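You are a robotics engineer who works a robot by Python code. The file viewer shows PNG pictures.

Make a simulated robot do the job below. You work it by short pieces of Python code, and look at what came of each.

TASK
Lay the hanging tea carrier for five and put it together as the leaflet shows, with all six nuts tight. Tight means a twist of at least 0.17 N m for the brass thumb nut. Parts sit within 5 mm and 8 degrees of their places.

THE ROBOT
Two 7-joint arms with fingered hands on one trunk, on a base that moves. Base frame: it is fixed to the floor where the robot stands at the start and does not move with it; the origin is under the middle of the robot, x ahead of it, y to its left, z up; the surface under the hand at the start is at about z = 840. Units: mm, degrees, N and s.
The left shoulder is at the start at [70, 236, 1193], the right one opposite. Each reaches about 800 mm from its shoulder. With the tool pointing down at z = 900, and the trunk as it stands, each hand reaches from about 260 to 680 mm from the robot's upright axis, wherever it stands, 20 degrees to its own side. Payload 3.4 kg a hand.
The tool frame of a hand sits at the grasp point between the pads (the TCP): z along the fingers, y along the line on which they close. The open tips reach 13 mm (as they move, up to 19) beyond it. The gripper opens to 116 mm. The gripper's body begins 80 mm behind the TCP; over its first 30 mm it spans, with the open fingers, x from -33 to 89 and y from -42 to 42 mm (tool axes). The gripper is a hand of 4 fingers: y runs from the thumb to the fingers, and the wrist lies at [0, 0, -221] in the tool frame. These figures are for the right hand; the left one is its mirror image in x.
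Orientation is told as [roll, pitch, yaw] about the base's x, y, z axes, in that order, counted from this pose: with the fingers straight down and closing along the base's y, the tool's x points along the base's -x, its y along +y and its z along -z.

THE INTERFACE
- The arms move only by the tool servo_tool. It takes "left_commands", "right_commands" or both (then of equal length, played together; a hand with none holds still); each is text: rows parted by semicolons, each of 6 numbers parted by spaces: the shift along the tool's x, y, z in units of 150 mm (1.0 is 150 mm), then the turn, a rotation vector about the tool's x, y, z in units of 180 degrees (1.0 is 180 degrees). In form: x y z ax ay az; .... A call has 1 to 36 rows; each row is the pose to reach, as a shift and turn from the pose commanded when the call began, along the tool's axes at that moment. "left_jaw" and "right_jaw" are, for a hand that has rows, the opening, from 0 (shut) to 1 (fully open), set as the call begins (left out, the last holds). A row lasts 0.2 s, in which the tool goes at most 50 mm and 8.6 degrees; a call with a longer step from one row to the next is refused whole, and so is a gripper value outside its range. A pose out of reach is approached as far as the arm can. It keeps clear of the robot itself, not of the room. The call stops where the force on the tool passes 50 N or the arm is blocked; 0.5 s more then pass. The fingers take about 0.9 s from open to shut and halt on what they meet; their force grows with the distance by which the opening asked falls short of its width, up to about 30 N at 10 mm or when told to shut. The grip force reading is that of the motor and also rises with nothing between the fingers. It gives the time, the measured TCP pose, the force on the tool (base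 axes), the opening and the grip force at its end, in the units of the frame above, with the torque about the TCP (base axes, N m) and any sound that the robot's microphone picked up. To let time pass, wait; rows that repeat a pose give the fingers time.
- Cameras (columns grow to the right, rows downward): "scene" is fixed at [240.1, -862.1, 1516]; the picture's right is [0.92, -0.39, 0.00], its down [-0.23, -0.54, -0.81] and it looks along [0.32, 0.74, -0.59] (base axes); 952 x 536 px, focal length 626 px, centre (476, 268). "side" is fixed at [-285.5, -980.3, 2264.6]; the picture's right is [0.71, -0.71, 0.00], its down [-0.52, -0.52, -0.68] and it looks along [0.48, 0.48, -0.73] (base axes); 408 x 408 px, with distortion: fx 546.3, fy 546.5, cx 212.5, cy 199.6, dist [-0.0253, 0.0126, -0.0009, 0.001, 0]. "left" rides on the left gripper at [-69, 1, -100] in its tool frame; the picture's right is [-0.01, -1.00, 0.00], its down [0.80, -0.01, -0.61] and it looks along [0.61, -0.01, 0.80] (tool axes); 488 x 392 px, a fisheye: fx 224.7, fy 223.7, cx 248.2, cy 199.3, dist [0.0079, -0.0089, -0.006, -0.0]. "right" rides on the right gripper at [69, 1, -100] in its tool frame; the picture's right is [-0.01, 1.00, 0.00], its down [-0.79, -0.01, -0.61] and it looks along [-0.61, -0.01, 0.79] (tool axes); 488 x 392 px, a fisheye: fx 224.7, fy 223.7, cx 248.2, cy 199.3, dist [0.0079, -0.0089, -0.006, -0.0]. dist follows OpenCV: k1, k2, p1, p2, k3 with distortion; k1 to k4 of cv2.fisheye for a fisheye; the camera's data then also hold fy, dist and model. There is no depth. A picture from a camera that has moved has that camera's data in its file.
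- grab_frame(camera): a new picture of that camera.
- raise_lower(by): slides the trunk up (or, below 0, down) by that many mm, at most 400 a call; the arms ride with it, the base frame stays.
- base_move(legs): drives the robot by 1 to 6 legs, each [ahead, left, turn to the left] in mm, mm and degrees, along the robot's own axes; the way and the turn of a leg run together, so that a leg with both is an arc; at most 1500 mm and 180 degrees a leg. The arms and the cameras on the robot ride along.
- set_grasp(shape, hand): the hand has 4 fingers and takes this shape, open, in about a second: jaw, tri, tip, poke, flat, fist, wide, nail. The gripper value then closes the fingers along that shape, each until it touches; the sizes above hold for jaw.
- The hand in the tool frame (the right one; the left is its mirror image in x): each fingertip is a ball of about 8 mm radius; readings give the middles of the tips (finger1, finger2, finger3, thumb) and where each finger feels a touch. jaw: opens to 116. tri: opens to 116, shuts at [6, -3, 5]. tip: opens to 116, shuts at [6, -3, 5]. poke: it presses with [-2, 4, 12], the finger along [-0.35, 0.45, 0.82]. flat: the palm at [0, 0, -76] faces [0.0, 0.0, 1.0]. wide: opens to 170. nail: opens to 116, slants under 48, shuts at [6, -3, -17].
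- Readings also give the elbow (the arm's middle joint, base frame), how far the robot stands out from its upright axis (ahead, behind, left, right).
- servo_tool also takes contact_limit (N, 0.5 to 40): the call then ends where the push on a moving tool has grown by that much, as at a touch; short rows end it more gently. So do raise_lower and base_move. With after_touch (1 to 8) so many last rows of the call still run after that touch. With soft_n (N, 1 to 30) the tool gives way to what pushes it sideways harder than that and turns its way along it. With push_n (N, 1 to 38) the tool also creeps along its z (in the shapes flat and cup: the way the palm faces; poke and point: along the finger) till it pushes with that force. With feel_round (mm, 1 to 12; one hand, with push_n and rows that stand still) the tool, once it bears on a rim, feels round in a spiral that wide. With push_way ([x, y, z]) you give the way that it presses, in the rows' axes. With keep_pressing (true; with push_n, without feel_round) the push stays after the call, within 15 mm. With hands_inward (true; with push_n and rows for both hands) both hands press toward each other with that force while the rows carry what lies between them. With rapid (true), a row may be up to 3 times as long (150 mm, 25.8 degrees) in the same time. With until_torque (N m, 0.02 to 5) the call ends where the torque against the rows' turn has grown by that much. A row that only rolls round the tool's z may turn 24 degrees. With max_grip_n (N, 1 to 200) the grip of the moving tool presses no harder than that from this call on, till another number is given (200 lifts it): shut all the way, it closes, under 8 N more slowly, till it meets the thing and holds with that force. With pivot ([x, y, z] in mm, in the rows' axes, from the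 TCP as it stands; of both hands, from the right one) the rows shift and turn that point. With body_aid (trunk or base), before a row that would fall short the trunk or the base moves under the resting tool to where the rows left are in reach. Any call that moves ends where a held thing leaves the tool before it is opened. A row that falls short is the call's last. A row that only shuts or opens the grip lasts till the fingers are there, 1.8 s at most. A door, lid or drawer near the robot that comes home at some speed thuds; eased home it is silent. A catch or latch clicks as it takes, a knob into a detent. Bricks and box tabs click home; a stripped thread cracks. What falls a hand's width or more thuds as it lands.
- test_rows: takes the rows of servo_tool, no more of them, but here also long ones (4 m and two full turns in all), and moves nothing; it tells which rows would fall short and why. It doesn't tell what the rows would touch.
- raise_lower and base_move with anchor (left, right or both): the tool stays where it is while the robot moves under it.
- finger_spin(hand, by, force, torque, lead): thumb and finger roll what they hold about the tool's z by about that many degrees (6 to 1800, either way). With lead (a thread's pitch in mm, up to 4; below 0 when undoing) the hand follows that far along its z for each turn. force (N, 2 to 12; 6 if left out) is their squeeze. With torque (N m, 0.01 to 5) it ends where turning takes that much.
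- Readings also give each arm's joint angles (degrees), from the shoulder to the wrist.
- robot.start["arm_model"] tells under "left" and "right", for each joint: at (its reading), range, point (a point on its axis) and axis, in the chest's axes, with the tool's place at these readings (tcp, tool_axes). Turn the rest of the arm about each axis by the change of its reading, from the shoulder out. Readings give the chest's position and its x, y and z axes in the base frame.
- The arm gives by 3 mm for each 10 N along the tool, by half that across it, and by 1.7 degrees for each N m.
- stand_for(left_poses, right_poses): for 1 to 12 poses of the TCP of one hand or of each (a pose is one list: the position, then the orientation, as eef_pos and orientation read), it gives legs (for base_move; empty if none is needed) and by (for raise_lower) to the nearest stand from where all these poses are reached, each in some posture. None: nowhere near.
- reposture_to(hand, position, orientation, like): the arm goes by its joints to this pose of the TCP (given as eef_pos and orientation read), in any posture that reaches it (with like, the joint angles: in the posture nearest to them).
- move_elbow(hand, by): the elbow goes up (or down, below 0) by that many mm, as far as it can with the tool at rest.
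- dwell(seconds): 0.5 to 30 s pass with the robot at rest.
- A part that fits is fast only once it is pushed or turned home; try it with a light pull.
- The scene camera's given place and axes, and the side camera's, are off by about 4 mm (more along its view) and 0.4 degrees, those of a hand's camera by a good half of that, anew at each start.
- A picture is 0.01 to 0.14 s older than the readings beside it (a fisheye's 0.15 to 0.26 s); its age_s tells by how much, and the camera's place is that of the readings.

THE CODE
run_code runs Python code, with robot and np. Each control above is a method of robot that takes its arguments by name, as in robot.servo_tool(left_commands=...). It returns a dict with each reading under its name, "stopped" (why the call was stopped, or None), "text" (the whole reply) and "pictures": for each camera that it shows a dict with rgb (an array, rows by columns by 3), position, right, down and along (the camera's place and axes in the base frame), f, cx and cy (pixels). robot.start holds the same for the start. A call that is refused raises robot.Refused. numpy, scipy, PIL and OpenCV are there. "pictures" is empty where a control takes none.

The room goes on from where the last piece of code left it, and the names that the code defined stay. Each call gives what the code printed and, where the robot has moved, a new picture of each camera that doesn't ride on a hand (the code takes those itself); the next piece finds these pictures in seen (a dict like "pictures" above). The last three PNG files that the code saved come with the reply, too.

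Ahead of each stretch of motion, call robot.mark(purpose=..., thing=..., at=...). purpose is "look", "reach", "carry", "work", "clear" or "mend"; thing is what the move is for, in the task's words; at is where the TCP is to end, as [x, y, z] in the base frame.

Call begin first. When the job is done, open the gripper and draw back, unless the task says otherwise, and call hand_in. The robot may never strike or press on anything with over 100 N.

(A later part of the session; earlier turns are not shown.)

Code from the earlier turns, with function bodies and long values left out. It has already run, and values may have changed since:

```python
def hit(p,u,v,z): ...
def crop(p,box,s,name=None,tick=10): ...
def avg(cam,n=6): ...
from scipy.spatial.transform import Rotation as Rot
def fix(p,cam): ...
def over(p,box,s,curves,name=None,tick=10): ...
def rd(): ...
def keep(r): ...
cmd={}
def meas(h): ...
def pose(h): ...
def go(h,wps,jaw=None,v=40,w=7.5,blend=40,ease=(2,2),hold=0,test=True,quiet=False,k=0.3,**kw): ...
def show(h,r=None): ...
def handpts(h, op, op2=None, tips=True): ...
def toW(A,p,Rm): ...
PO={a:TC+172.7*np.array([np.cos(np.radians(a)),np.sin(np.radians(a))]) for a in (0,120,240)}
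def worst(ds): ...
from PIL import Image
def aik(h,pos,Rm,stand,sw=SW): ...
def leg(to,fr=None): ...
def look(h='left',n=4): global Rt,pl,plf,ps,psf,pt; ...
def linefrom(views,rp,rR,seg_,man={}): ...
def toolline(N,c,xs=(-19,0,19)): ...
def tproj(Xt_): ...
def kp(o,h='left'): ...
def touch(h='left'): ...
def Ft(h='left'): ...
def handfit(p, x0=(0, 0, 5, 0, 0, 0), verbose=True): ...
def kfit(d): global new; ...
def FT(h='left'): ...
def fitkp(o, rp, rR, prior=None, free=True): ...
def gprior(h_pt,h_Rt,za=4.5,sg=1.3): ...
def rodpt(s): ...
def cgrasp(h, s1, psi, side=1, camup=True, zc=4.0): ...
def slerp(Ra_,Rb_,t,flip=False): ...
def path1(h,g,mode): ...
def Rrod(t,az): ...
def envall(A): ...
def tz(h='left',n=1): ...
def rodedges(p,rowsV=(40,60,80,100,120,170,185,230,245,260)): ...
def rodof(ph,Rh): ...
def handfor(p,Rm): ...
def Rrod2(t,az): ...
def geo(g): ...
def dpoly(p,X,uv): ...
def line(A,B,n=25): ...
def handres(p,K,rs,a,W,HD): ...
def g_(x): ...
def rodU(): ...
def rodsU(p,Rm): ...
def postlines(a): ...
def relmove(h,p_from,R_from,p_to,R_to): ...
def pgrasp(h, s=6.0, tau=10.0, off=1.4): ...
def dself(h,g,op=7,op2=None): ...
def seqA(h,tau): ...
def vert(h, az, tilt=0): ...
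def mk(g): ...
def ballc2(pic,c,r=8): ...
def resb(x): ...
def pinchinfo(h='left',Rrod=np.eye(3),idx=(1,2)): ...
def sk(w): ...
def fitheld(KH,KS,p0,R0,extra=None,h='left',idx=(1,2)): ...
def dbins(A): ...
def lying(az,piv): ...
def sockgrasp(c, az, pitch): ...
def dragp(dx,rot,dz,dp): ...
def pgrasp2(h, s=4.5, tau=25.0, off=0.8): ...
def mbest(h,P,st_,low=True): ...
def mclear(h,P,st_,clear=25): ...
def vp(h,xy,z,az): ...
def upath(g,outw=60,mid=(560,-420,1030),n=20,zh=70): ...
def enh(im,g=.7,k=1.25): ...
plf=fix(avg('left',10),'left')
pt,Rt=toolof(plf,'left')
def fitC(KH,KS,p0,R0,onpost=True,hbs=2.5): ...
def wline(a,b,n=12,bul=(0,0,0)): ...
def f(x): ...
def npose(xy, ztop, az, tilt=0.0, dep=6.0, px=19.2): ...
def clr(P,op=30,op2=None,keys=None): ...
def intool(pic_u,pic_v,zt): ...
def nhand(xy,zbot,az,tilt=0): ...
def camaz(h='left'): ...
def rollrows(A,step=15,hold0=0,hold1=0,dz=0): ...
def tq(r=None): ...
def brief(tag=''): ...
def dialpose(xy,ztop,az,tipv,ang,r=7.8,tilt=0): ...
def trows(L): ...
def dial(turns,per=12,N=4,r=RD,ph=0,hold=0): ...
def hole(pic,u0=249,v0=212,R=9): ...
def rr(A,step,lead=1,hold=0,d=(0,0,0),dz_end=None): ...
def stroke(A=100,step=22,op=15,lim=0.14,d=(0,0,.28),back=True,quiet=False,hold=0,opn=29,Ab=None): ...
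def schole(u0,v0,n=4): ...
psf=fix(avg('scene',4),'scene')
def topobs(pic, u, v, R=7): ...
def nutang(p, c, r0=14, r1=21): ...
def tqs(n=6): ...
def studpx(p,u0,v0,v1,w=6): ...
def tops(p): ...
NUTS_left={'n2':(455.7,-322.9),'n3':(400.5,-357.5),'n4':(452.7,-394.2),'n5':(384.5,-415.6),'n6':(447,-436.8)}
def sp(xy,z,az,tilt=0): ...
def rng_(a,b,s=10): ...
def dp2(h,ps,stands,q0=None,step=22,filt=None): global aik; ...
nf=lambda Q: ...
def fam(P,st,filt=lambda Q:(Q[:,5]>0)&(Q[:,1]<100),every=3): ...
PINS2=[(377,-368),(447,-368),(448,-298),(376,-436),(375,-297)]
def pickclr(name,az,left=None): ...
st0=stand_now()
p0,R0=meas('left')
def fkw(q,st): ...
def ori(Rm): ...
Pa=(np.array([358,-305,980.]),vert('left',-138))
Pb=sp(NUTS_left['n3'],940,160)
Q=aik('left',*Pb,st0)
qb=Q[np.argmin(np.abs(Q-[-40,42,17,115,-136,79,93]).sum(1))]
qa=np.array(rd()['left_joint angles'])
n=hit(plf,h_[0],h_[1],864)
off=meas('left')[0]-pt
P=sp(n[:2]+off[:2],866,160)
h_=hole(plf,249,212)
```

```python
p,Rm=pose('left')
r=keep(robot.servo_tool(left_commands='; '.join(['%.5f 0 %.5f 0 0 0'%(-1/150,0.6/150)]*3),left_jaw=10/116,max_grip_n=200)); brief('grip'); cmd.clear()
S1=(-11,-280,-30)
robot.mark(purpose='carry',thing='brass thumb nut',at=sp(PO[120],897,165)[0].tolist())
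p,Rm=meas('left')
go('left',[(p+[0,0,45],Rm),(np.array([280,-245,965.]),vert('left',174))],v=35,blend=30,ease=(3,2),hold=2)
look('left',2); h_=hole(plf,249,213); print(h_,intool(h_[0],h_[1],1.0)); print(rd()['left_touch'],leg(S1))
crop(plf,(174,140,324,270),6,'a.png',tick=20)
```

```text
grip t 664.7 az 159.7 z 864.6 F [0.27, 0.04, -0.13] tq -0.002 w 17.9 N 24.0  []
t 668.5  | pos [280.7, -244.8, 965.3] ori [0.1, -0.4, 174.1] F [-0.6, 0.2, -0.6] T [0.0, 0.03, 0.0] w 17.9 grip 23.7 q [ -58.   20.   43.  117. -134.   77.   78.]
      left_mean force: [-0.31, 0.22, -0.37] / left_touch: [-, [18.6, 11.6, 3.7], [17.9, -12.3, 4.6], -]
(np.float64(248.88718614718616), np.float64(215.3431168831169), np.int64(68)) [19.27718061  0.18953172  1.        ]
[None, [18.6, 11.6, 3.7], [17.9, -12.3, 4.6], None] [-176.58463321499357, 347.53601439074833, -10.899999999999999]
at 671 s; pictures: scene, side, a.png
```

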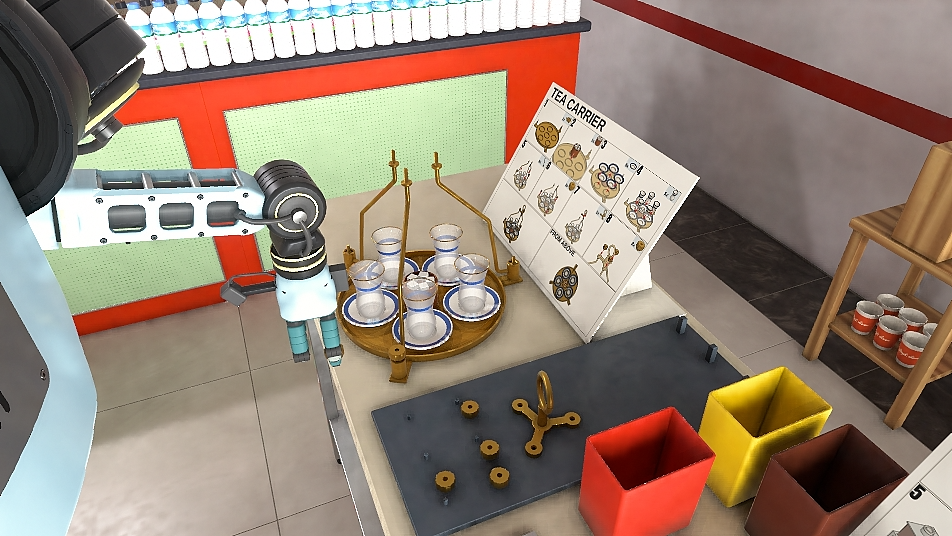

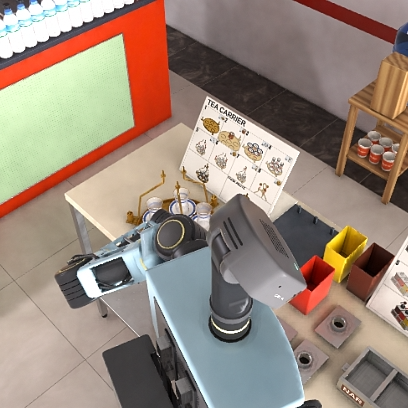

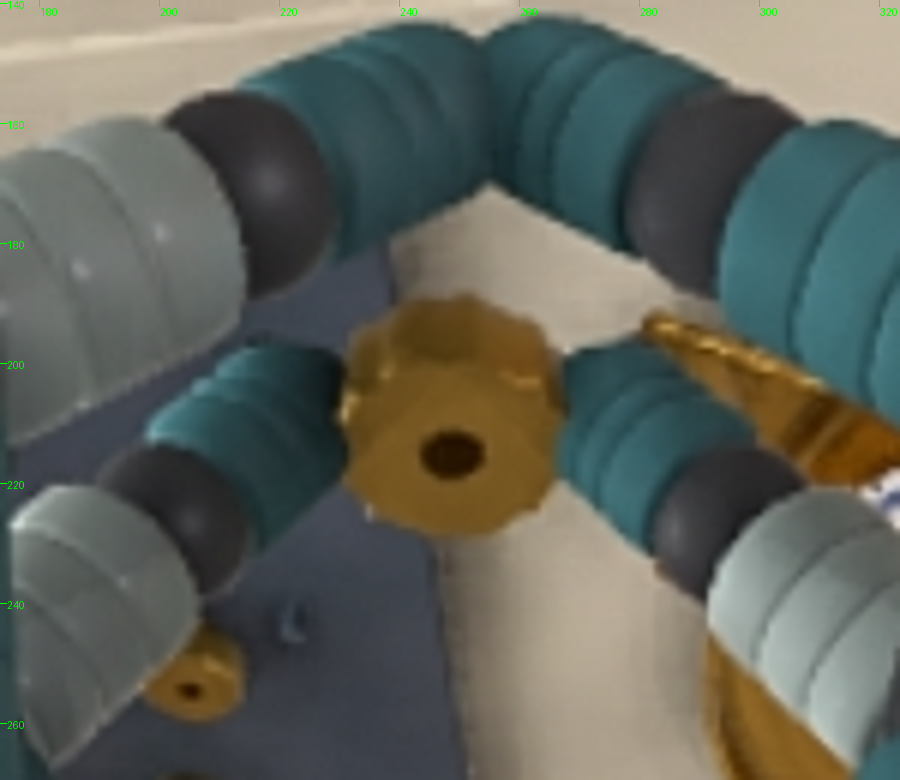

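```python
r=keep(robot.base_move(legs=[leg(S1)])); cmd.clear(); print(r['stopped'],r['robot x, y, heading'],r['chest position']); show('left')
look('left',3); h_=hole(plf,249,215); print(h_,intool(h_[0],h_[1],1.0),pt,meas('left')[0])
over(plf,(0,0,488,392),2,[np.array([[*PO[120],876],[*PO[120],888.5]])],'a.png',tick=40)
```

```text
None [-11.9, -282.3, -29.9] [-11.6, -283.1, 1424.1]
t 687.5  | pos [337.7, 81.7, 963.3] ori [0.0, -0.3, 163.4] F [-0.4, -0.5, -0.3] T [-0.04, 0.0, -0.01] w 17.9 grip 23.4 q [ -58.   19.   43.  117. -133.   77.   78.]
      left_touch: [-, [19.0, 11.9, 3.7], [18.5, -11.0, 4.5], -]
(np.float64(248.92487479131887), np.float64(215.34337931640454), np.int64(68)) [19.27728431  0.16735463  1.        ] [336.19812368  80.8939552  965.80337497] [337.7  81.7 963.3]
at 692 s; pictures: scene, side, a.png
```

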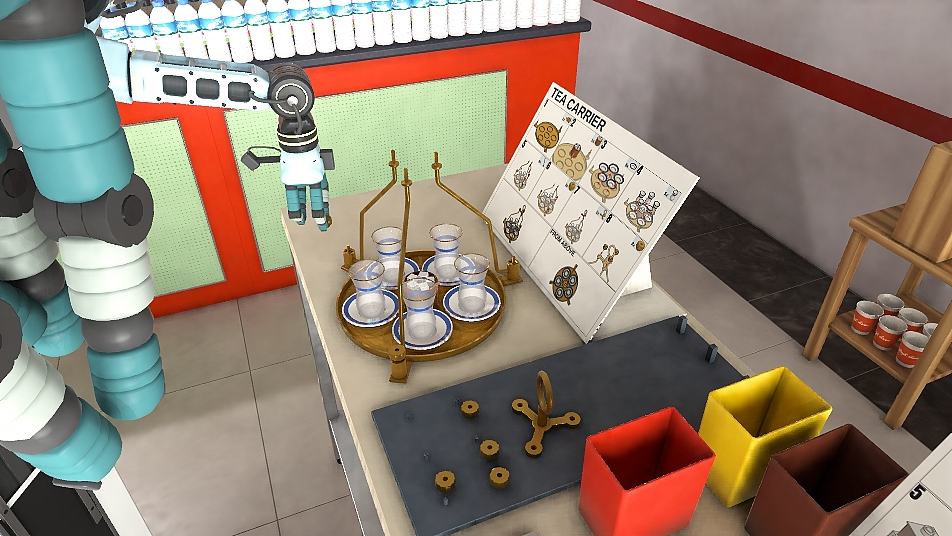

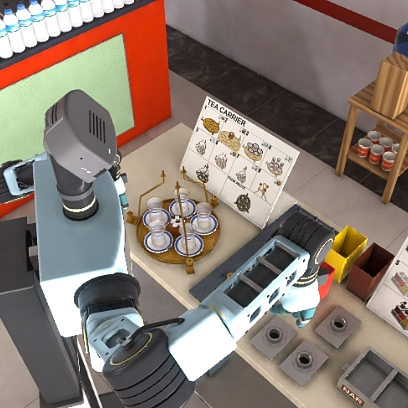

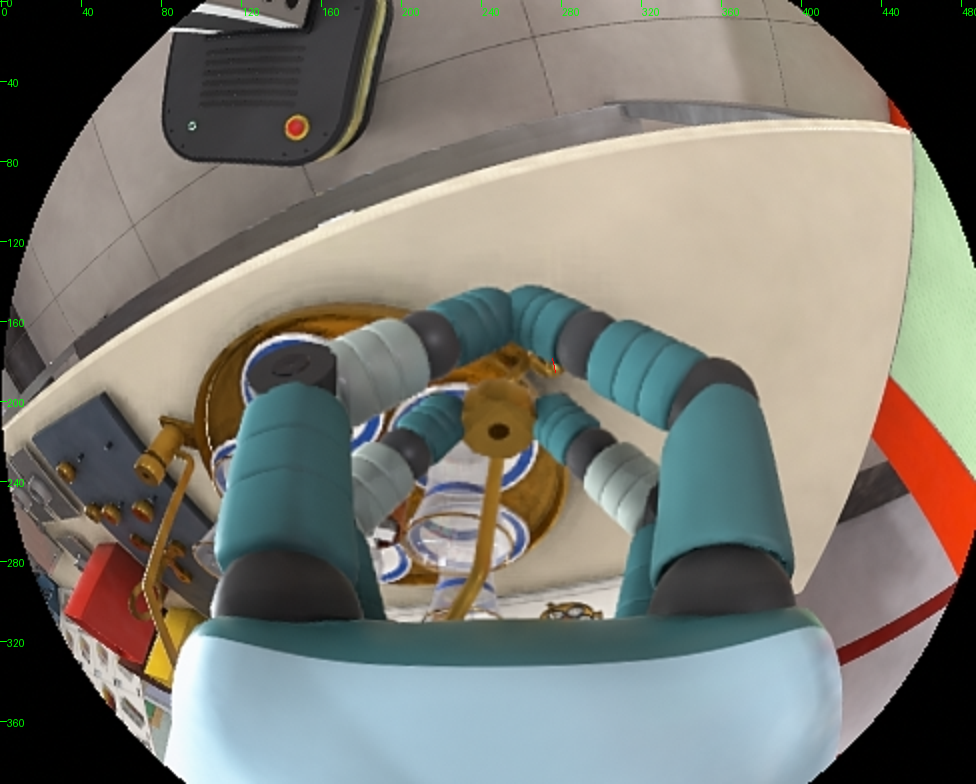

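```python
for a in (175,170,165,160,150,120,90,80,75,70,65):
    d=clr(sp(PO[120],891.5,a),29); d2=clr(sp(PO[120],891.5,a),2,23); print(a,round(d['glass']),round(d['rod1']),'|',round(d2['glass']),round(d2['rod1']))
P=sp(PO[120],913,160)
go('left',[(P[0]+[-4,2,18],P[1]),P],v=25,blend=15,ease=(2,3),hold=2)
look('left',3); h_=hole(plf,249,215); print(h_,pt,meas('left')[0])
def ring3(c,z,r,n=40): t=np.linspace(0,2*np.pi,n); return np.c_[c[0]+r*np.cos(t),c[1]+r*np.sin(t),np.full(n,z)]
im=Image.new('RGB',(1400,800))
im.paste(over(plf,(208,160,288,240),10,[ring3(PO[120],876,11),ring3(PO[120],844,11),np.array([[*PO[120],876],[*PO[120],888.5]])]),(0,0))
im.paste(over(psf,(320,215,380,285),10,[np.array([[*PO[120],876],[*PO[120],913]])]),(800,0)); im.save('a.png')
```

```text
175 27 5 | 29 2
170 32 7 | 33 2
165 36 9 | 37 2
160 40 10 | 40 2
150 48 10 | 47 2
120 53 10 | 52 2
90 29 10 | 31 2
80 21 10 | 24 2
75 17 9 | 21 2
70 13 7 | 18 2
65 10 5 | 15 2
t 695.8  | pos [372.4, 97.3, 914.9] ori [-0.1, -0.1, 160.0] F [-0.3, -0.1, -0.3] T [0.0, 0.01, 0.03] w 17.9 grip 23.8 q [ -47.   23.   38.  101. -136.   74.   70.]
      left_mean force: [0.08, -0.01, -1.25] / left_touch: [-, [19.4, 12.4, 4.3], [18.1, -12.1, 3.5], -]
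(np.float64(248.90979253112033), np.float64(215.3440663900415), np.int64(68)) [372.15075421 100.49460871 915.34425146] [372.4  97.3 914.9]
at 700 s; pictures: scene, side, a.png
```

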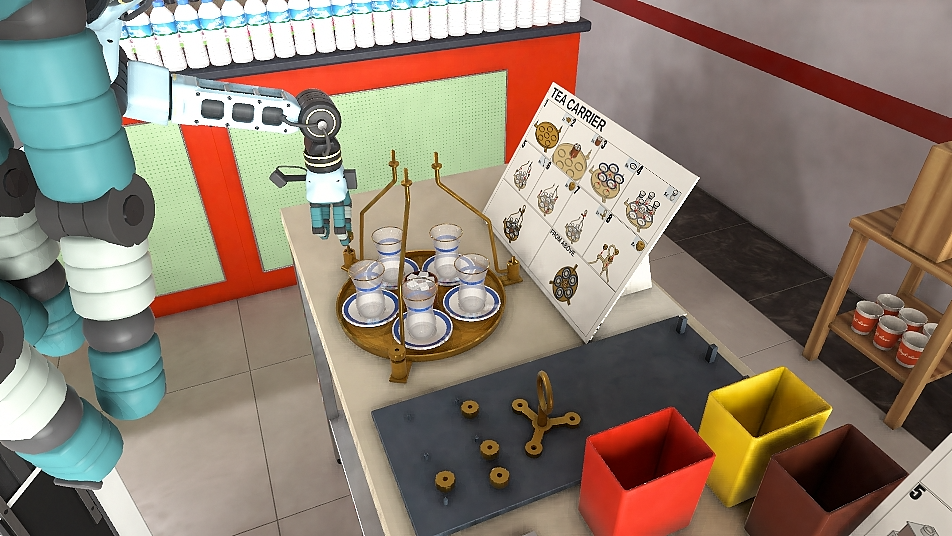

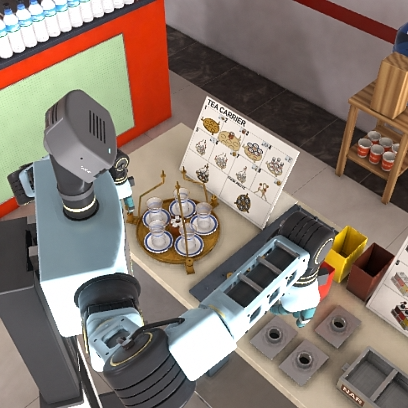

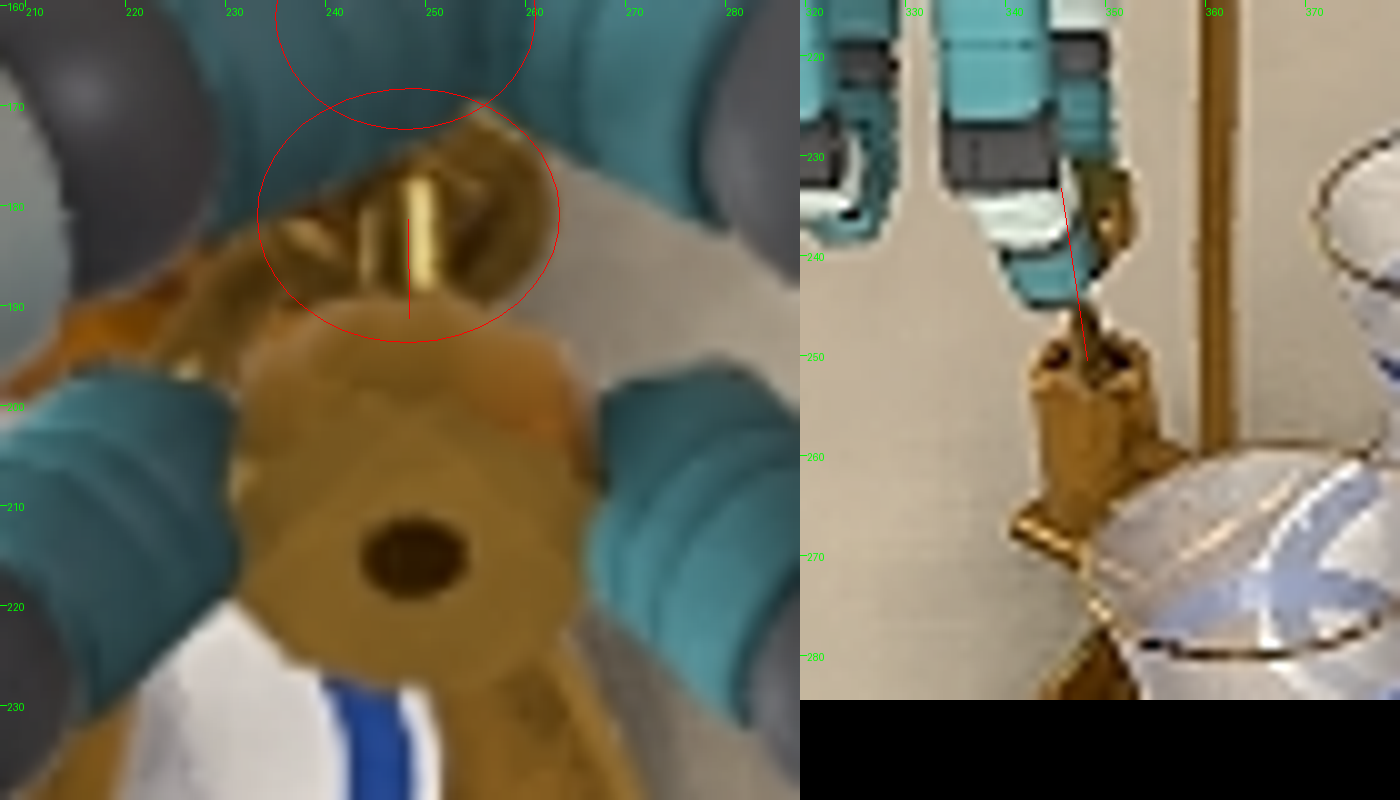

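```python
s_=intool(247.6,180.6,39); print(s_)
p,Rm=pose('left'); dy=s_[1]-0.2
tgt=p+Rm@[-0.3,dy,0]; 
go('left',[(tgt-[0,0,6],Rm),(tgt-[0,0,17.5],Rm)],v=4,blend=2,ease=(0,1),hold=2,contact_limit=2)
brief('down'); look('left',2); print(pt,hole(plf,249,215))
im=Image.new('RGB',(1400,800))
im.paste(crop(plf,(208,160,288,240),10),(0,0))
im.paste(over(psf,(320,215,380,285),10,[np.array([[*PO[120],876],[*PO[120],913]])]),(800,0)); im.save('a.png')
```

```text
[19.30035287  0.85055274 39.        ]
t 704.3 STOP:stopped in row 7 (left hand): the force on the tool changed by as much as was asked; the commanded pose now lies on the row's line, as far along as the tool got | pos [372.4, 96.6, 897.8] ori [-0.1, 0.0, 160.1] F [1.3, 2.2, 0.4] T [0.0, -0.02, 0.0] w 17.9 grip 24.0 q [ -46.   23.   37.   98. -137.   72.   69.]
      left_mean force: [1.13, 1.76, -0.38] / left_touch: [-, [18.8, 10.5, 4.8], [17.6, -12.1, 3.7], -]
down t 704.3 az 160.1 z 897.8 F [1.13, 1.76, -0.38] tq -0.037 w 17.9 N 24.0 STOP stopped in row 7 (left hand): the force on the tool changed by as much []
[372.18856668  98.32263829 897.76230978] (np.float64(249.15333333333334), np.float64(215.29975903614456), np.int64(69))
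at 707 s; pictures: scene, side, a.png
```

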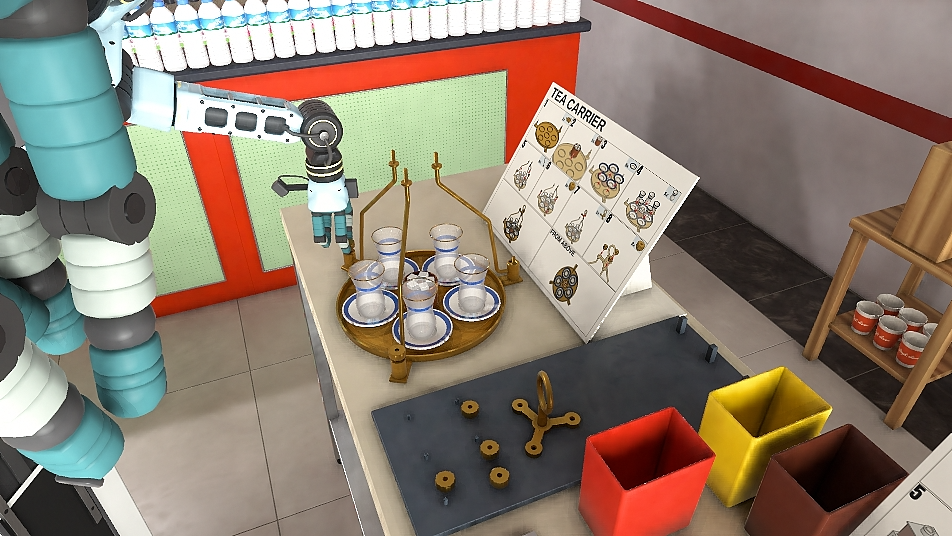

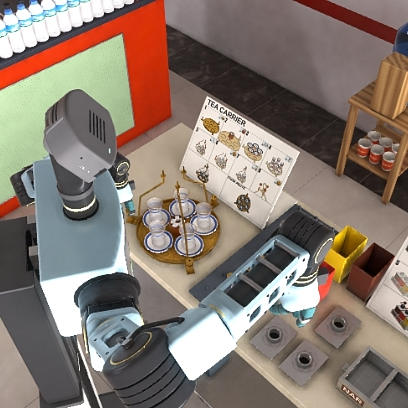

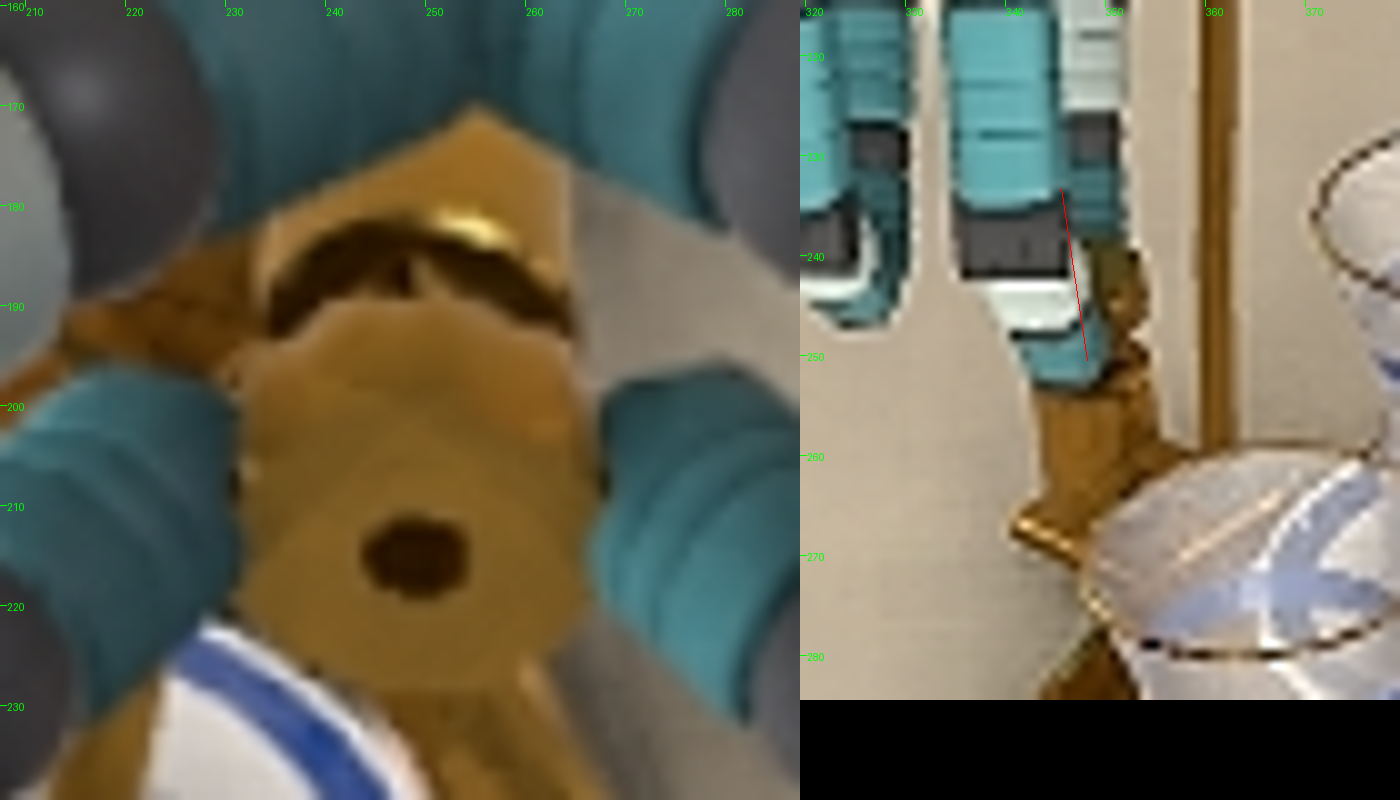

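```python
PIV=[18.6,0.2,0]
robot.mark(purpose='work',thing='brass thumb nut on the left rod',at=sp(PO[120],892,120)[0].tolist())
Rm=meas('left')[1]; d=Rm.T@np.array([0.3,0.6,-0.9])
r=keep(robot.servo_tool(left_commands=rr(88,15,lead=0,d=d),pivot=PIV,until_torque=0.14,rapid=True)); brief('turn'); cmd.clear()
if not r['stopped']:
    r=keep(robot.servo_tool(left_commands=rr(-95,24,lead=1,hold=2,d=(0,0,.3)),pivot=PIV,left_jaw=29/116,rapid=True)); brief('back')
look('left',2); h_=hole(plf,249,215); print(pt,h_,intool(h_[0],h_[1],0.5),tops(psf))
im=Image.new('RGB',(1400,800))
im.paste(crop(plf,(208,160,288,240),10),(0,0))
im.paste(over(psf,(320,215,380,285),10,[np.array([[*PO[120],876],[*PO[120],913]])]),(800,0)); im.save('a.png')
```

```text
turn t 709.9 az 71.7 z 896.4 F [1.2, 2.3, -1.1] tq 0.053 w 17.9 N 23.9  []
back t 712.2 az 167.0 z 897.1 F [-0.05, 0.35, 0.43] tq -0.006 w 28.1 N 0.1  []
[371.31030999  97.87077417 897.51239306] (np.float64(249.3663869819476), np.float64(214.07204000339013), np.int64(63)) [17.83938127 -0.07039345  0.5       ] [435.5, 392.69, 405.01]
at 712 s; pictures: scene, side, a.png
```

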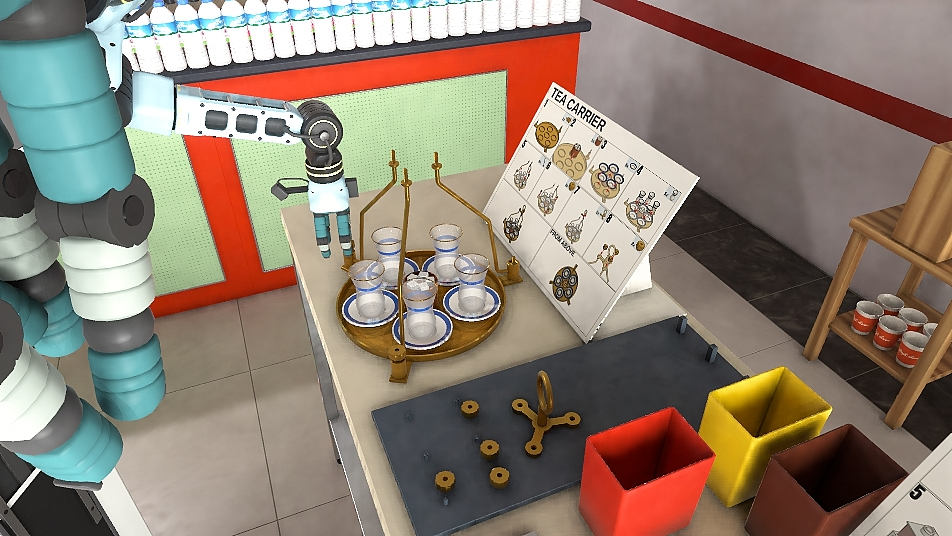

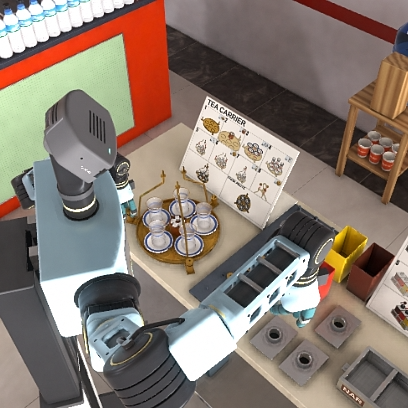

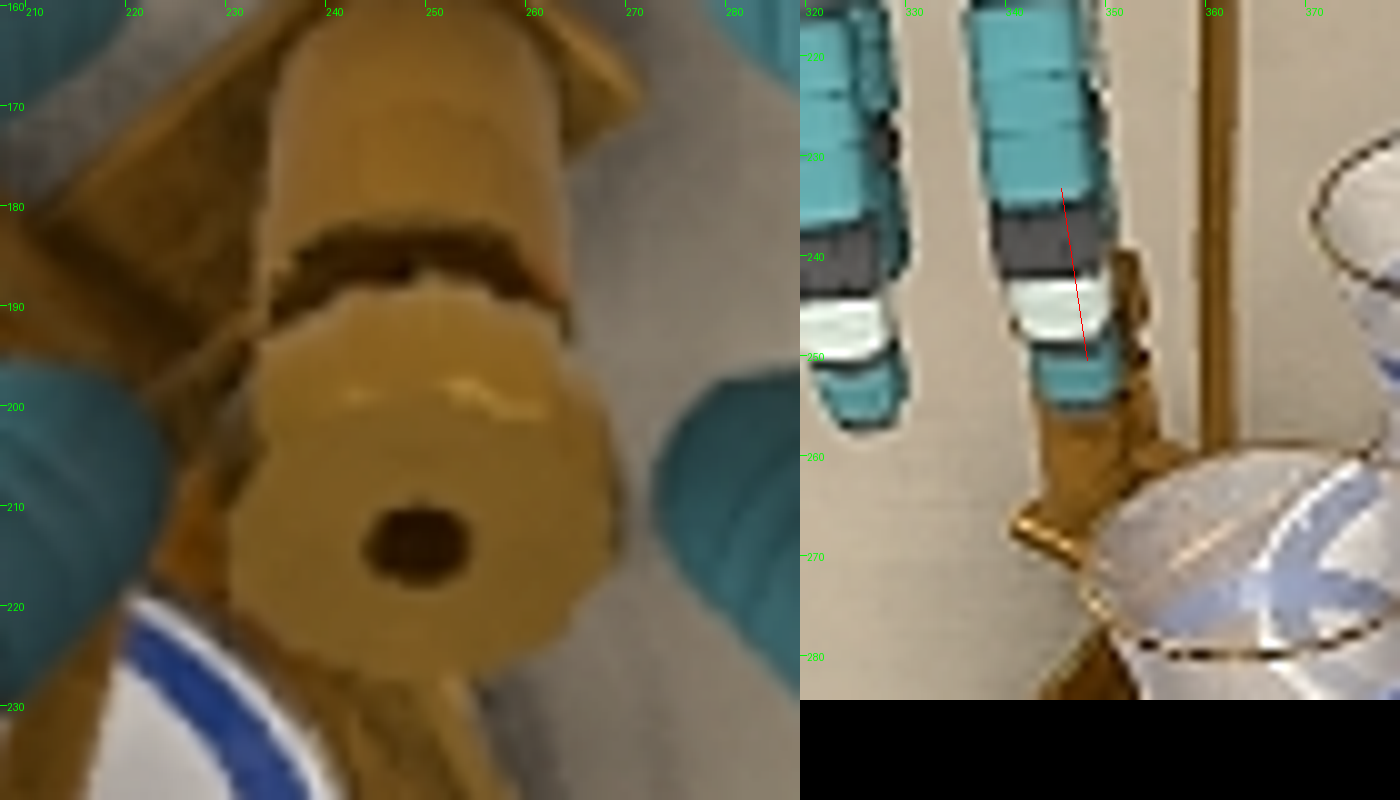

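```python
PIV=[18.0,0.0,0]
def chk(zt=0.5,sc=None):
    look('left',2); h_=hole(plf,249,214); print('pt',pt.round(1),'hole',np.round(h_,1),intool(h_[0],h_[1],zt).round(2),'tops',tops(psf),'elbow',rd()['left_elbow'],rd()['left_joint angles'])
    im=Image.new('RGB',(1400,800)); im.paste(crop(plf,(208,160,288,240),10),(0,0))
    if sc: im.paste(crop(psf,sc,600//(sc[2]-sc[0])),(800,0))
    im.save('a.png'); return h_
for i in range(6):
    if not stroke(A=95,op=11,lim=0.14,d=(0,0,.27),hold=2 if i==5 else 0): break
chk(sc=(320,215,380,285))
```

```text
turn t 714.3 az 71.8 z 896.6 F [0.4, 1.2, -2.6] tq 0.05 w 14.6 N 10.7  []
turn t 718.3 az 71.6 z 895.2 F [0.5, 3.2, -0.4] tq 0.02 w 14.9 N 10.3  []
turn t 722.3 az 71.7 z 895.2 F [0.9, 3.7, 0.0] tq 0.026 w 15.3 N 13.5  []
turn t 726.3 az 72.0 z 897.2 F [1.4, 0.7, -1.3] tq 0.05 w 15.8 N 14.9  []
turn t 730.2 az 71.9 z 895.6 F [2.8, 1.4, -1.0] tq 0.04 w 16.5 N 15.8  []
turn t 734.2 az 71.9 z 893.9 F [0.9, 2.0, -0.2] tq 0.016 w 16.3 N 15.5  []
pt [371.4  98.4 895.3] hole [249.8 214.   66. ] [17.8  -0.29  0.5 ] tops [435.53, 392.68, 404.46] elbow [91.2, 74.5, 1238.7] [-45.8, 23.8, 35.9, 97.7, -136.7, 70.9, 76.6]
at 736 s; pictures: scene, side, a.png
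```

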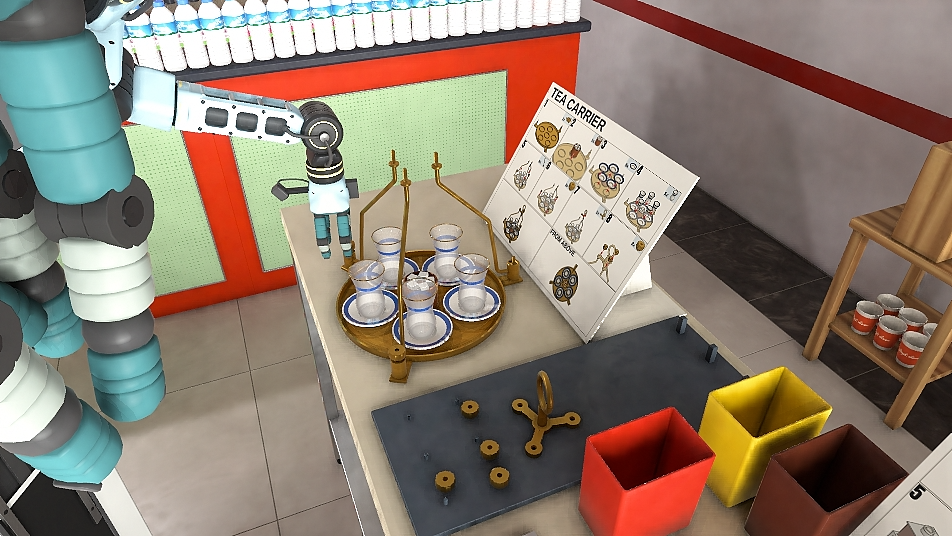

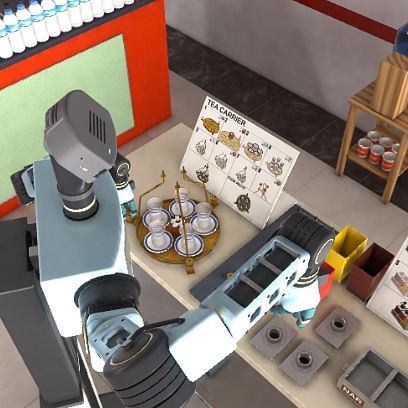

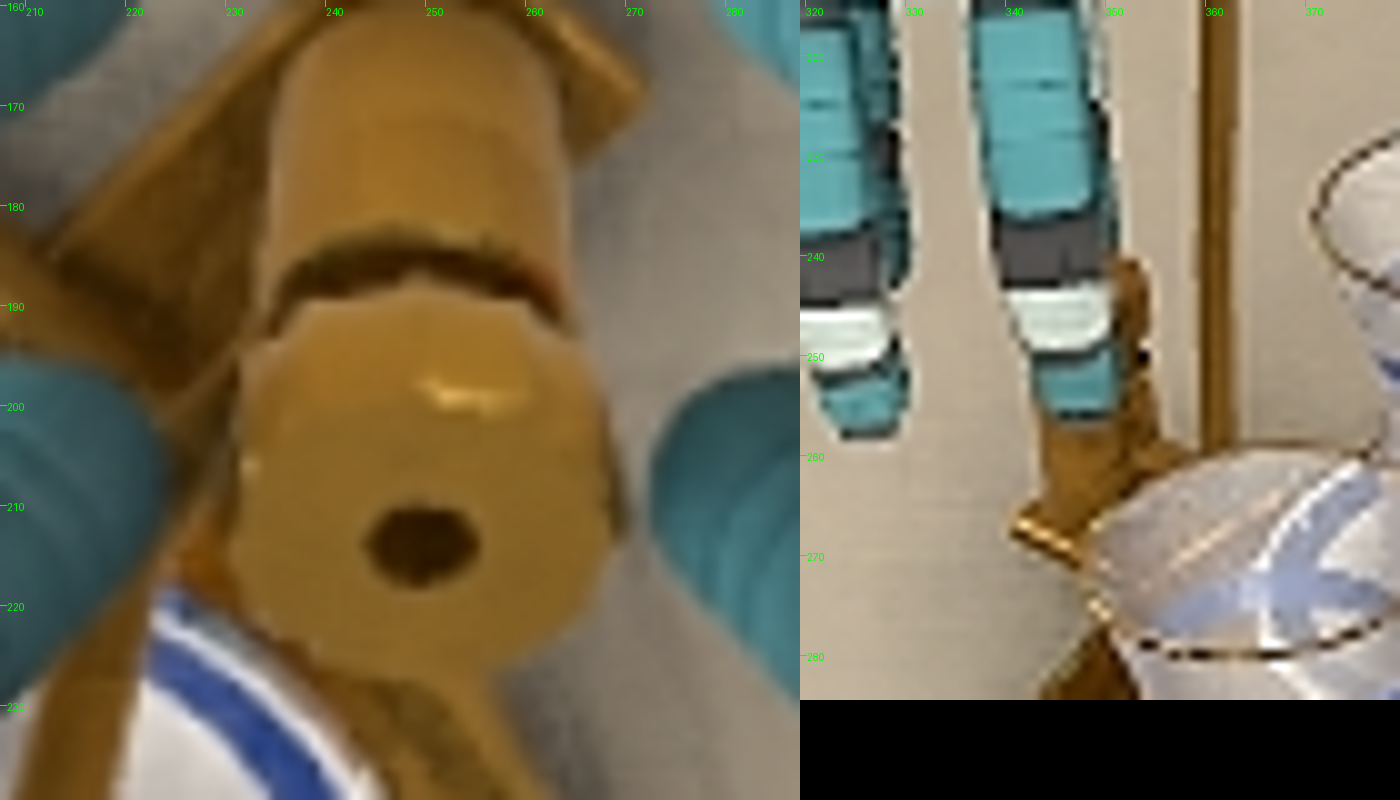

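```python
for i in range(8):
    ok=stroke(A=95,op=11,lim=0.12,d=(-0.55,0,.27) if i==0 else (0,0,.27),hold=2 if i==7 else 0)
    if not ok: break
chk(sc=(320,215,380,285))
```

```text
turn t 738.1 az 71.8 z 894.5 F [0.5, 1.3, -1.2] tq 0.029 w 14.4 N 11.2  []
turn t 742.1 az 71.9 z 894.0 F [1.5, 0.1, -1.3] tq 0.005 w 15.4 N 12.3  []
turn t 746.2 az 72.0 z 895.5 F [5.8, 3.3, -0.3] tq 0.009 w 16.4 N 16.1  []
turn t 751.1 az 71.7 z 894.7 F [4.2, 4.8, -2.9] tq 0.035 w 15.7 N 14.1  []
turn t 756.4 az 71.8 z 893.2 F [3.8, -0.1, -1.4] tq -0.016 w 14.3 N 11.7  []
turn t 760.3 az 71.9 z 893.3 F [3.4, -0.7, -1.1] tq 0.008 w 15.8 N 14.5  []
turn t 764.2 az 71.9 z 894.6 F [1.6, -0.4, 0.7] tq 0.04 w 16.4 N 15.2  []
turn t 768.4 az 72.0 z 893.2 F [0.6, 0.9, -0.8] tq 0.025 w 15.8 N 13.9  []
pt [370.4  96.4 891.6] hole [248.7 215.2  69. ] [18.71  0.31  0.5 ] tops [435.52, 392.7, 404.12] elbow [94.2, 72.8, 1240.4] [-45.6, 24.0, 35.4, 96.8, -136.5, 70.1, 76.4]
at 770 s; pictures: scene, side, a.png
```

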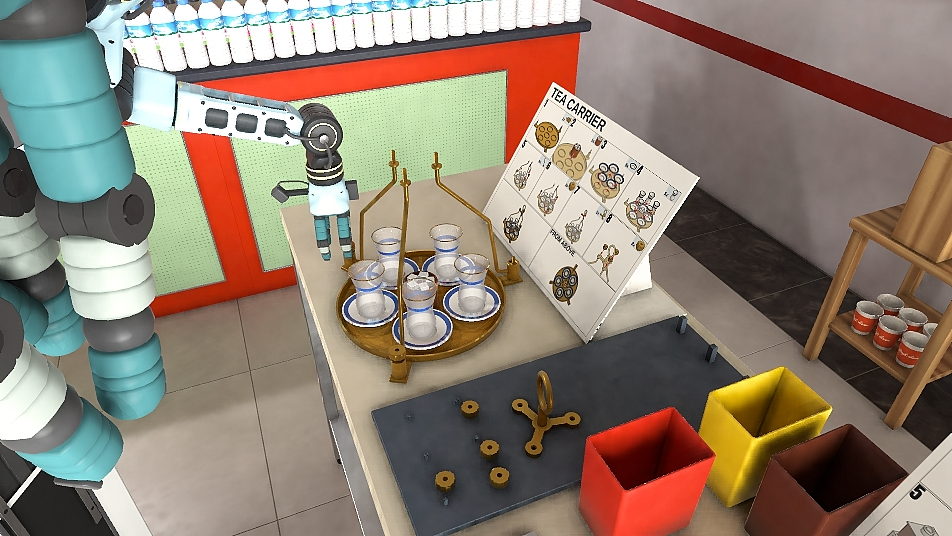

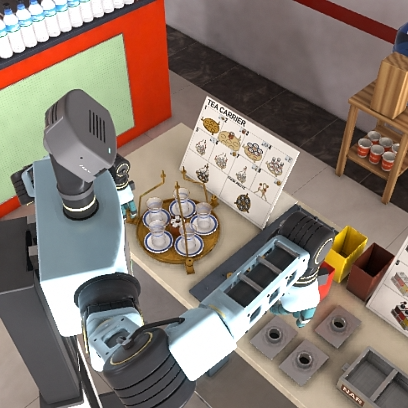

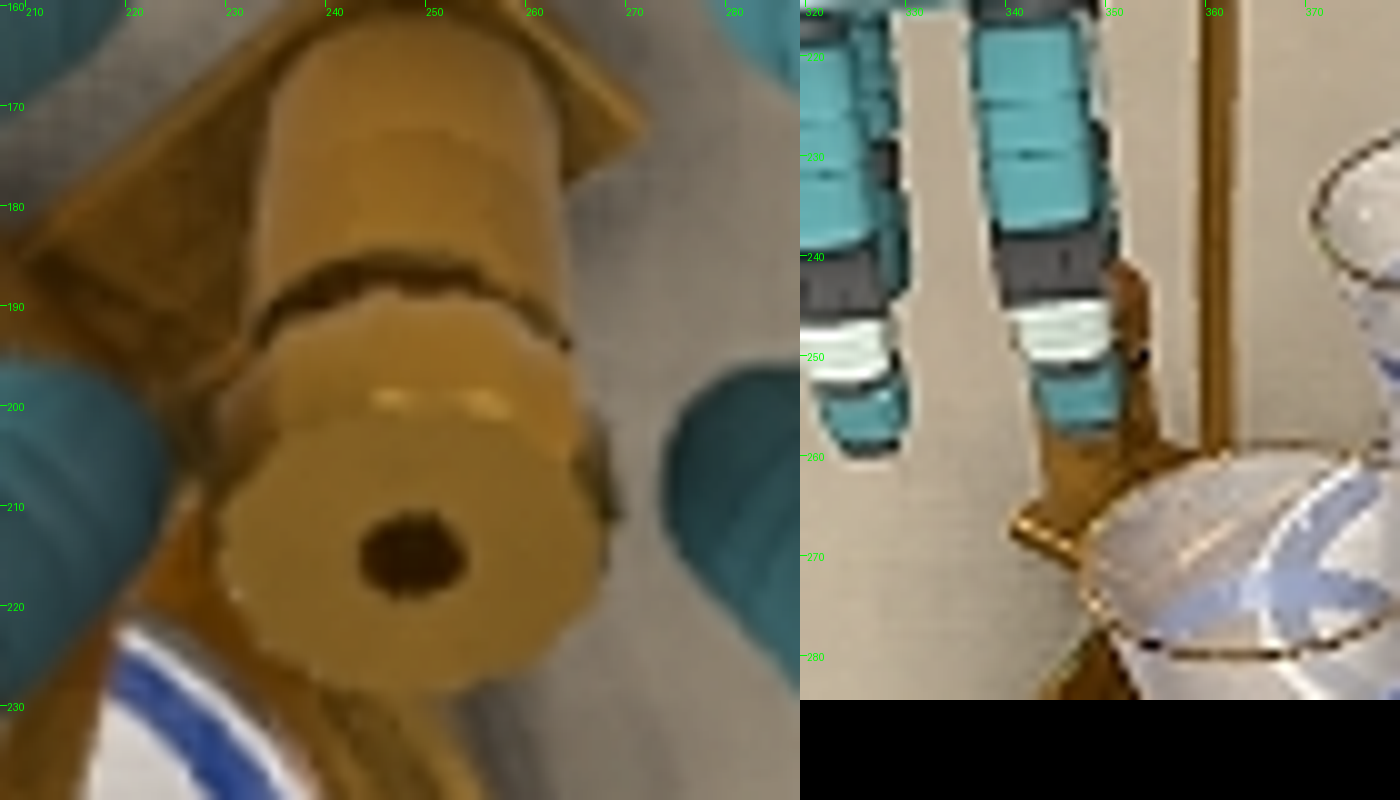

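```python
for i in range(3):
    ok=stroke(A=95,step=12,op=9,lim=0.12,d=(0,0,.2),hold=1)
    if not ok: break
    print(tops(fix(avg('scene',1),'scene')))
tqs(2)
chk(sc=(380,140,455,230))
```

```text
turn t 773.1 az 71.7 z 893.1 F [1.2, -0.5, -1.1] tq 0.027 w 12.6 N 11.5  []
[435.51, 390.66, 403.98]
turn t 777.6 az 72.1 z 894.0 F [1.1, -1.3, -2.1] tq 0.074 w 12.8 N 11.7  []
[435.5, 387.53, 403.83]
turn t 781.8 az 110.2 z 892.2 F [0.0, 0.5, 0.8] tq -0.023 w 15.0 N 18.4 STOP stopped in row 9 (left hand): the torque grew by the amount asked; the []
tq [-0.003, -0.017] mean -0.010 F [-0.6, 1.1, 0.96] w 14.9 17.6 [[-19.0, 3.3, -0.1], [18.9, 16.9, 4.5], [18.6, -16.0, 4.4], [-19.1, -7.3, 1.2]]
pt [384.4 110.7 892.7] hole [248.2 215.8  61. ] [19.21  0.59  0.5 ] tops [435.49, 387.01, 403.85] elbow [129.8, 117.2, 1277.1] [-52.9, 38.9, 27.9, 93.0, -125.2, 60.2, 27.9]
at 783 s; pictures: scene, side, a.png
```

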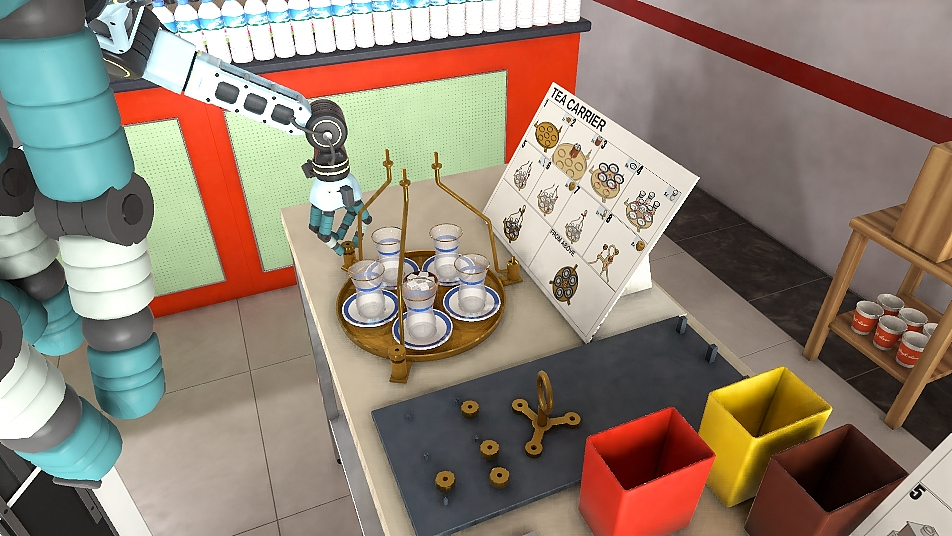

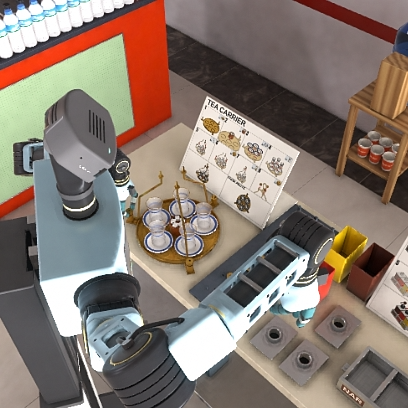

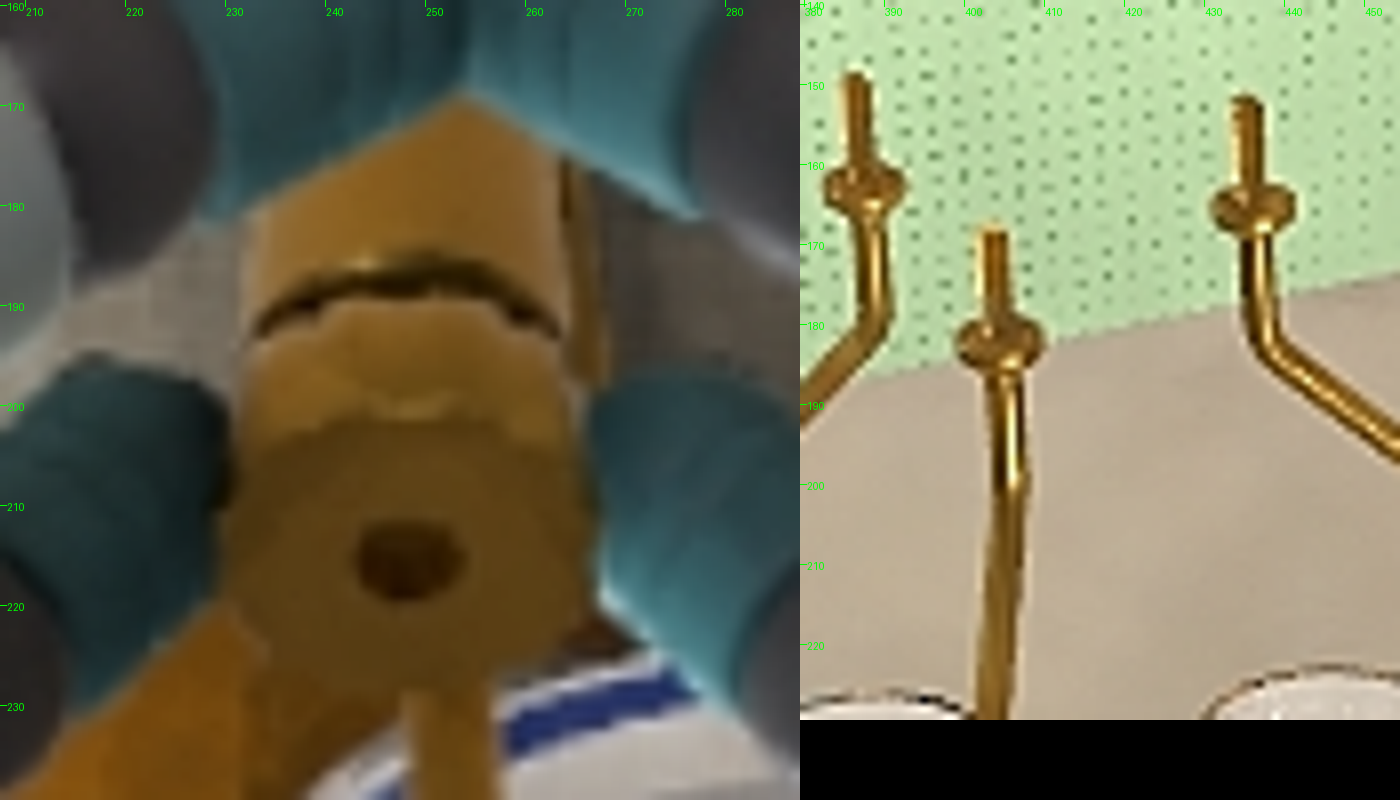

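```python
ims=[]
def tight(A,step=3,lead=0,lim=None,jaw=0):
    a=[0]*lead+list(np.linspace(0,A,int(np.ceil(abs(A)/step))+1)[1:])
    kw=dict(until_torque=lim) if lim else {}
    r=keep(robot.servo_tool(left_commands='; '.join('0 0 0 0 0 %.5f'%(v/180) for v in a),left_jaw=jaw,pivot=PIV,**kw)); brief('tight'); cmd.clear(); return r
for i in range(3):
    r=tight(12,lead=2 if i==0 else 0,lim=0.3); t_=tq()
    ims.append(crop(fix(avg('left',1),'left'),(223,185,273,235),9))
    if r['stopped'] or t_>0.27: break
print(tops(fix(avg('scene',1),'scene')))
im=Image.new('RGB',(450*len(ims),450)); [im.paste(a,(450*i,0)) for i,a in enumerate(ims)]; im.save('a.png')
```

```text
tight t 789.3 az 98.9 z 892.9 F [0.4, -0.8, 1.2] tq 0.245 w 14.9 N 29.7  []
tight t 791.6 az 86.9 z 891.4 F [0.3, -1.3, -1.1] tq 0.313 w 14.9 N 29.7  []
[435.53, 386.76, 403.71]
at 793 s; pictures: scene, side, a.png
```

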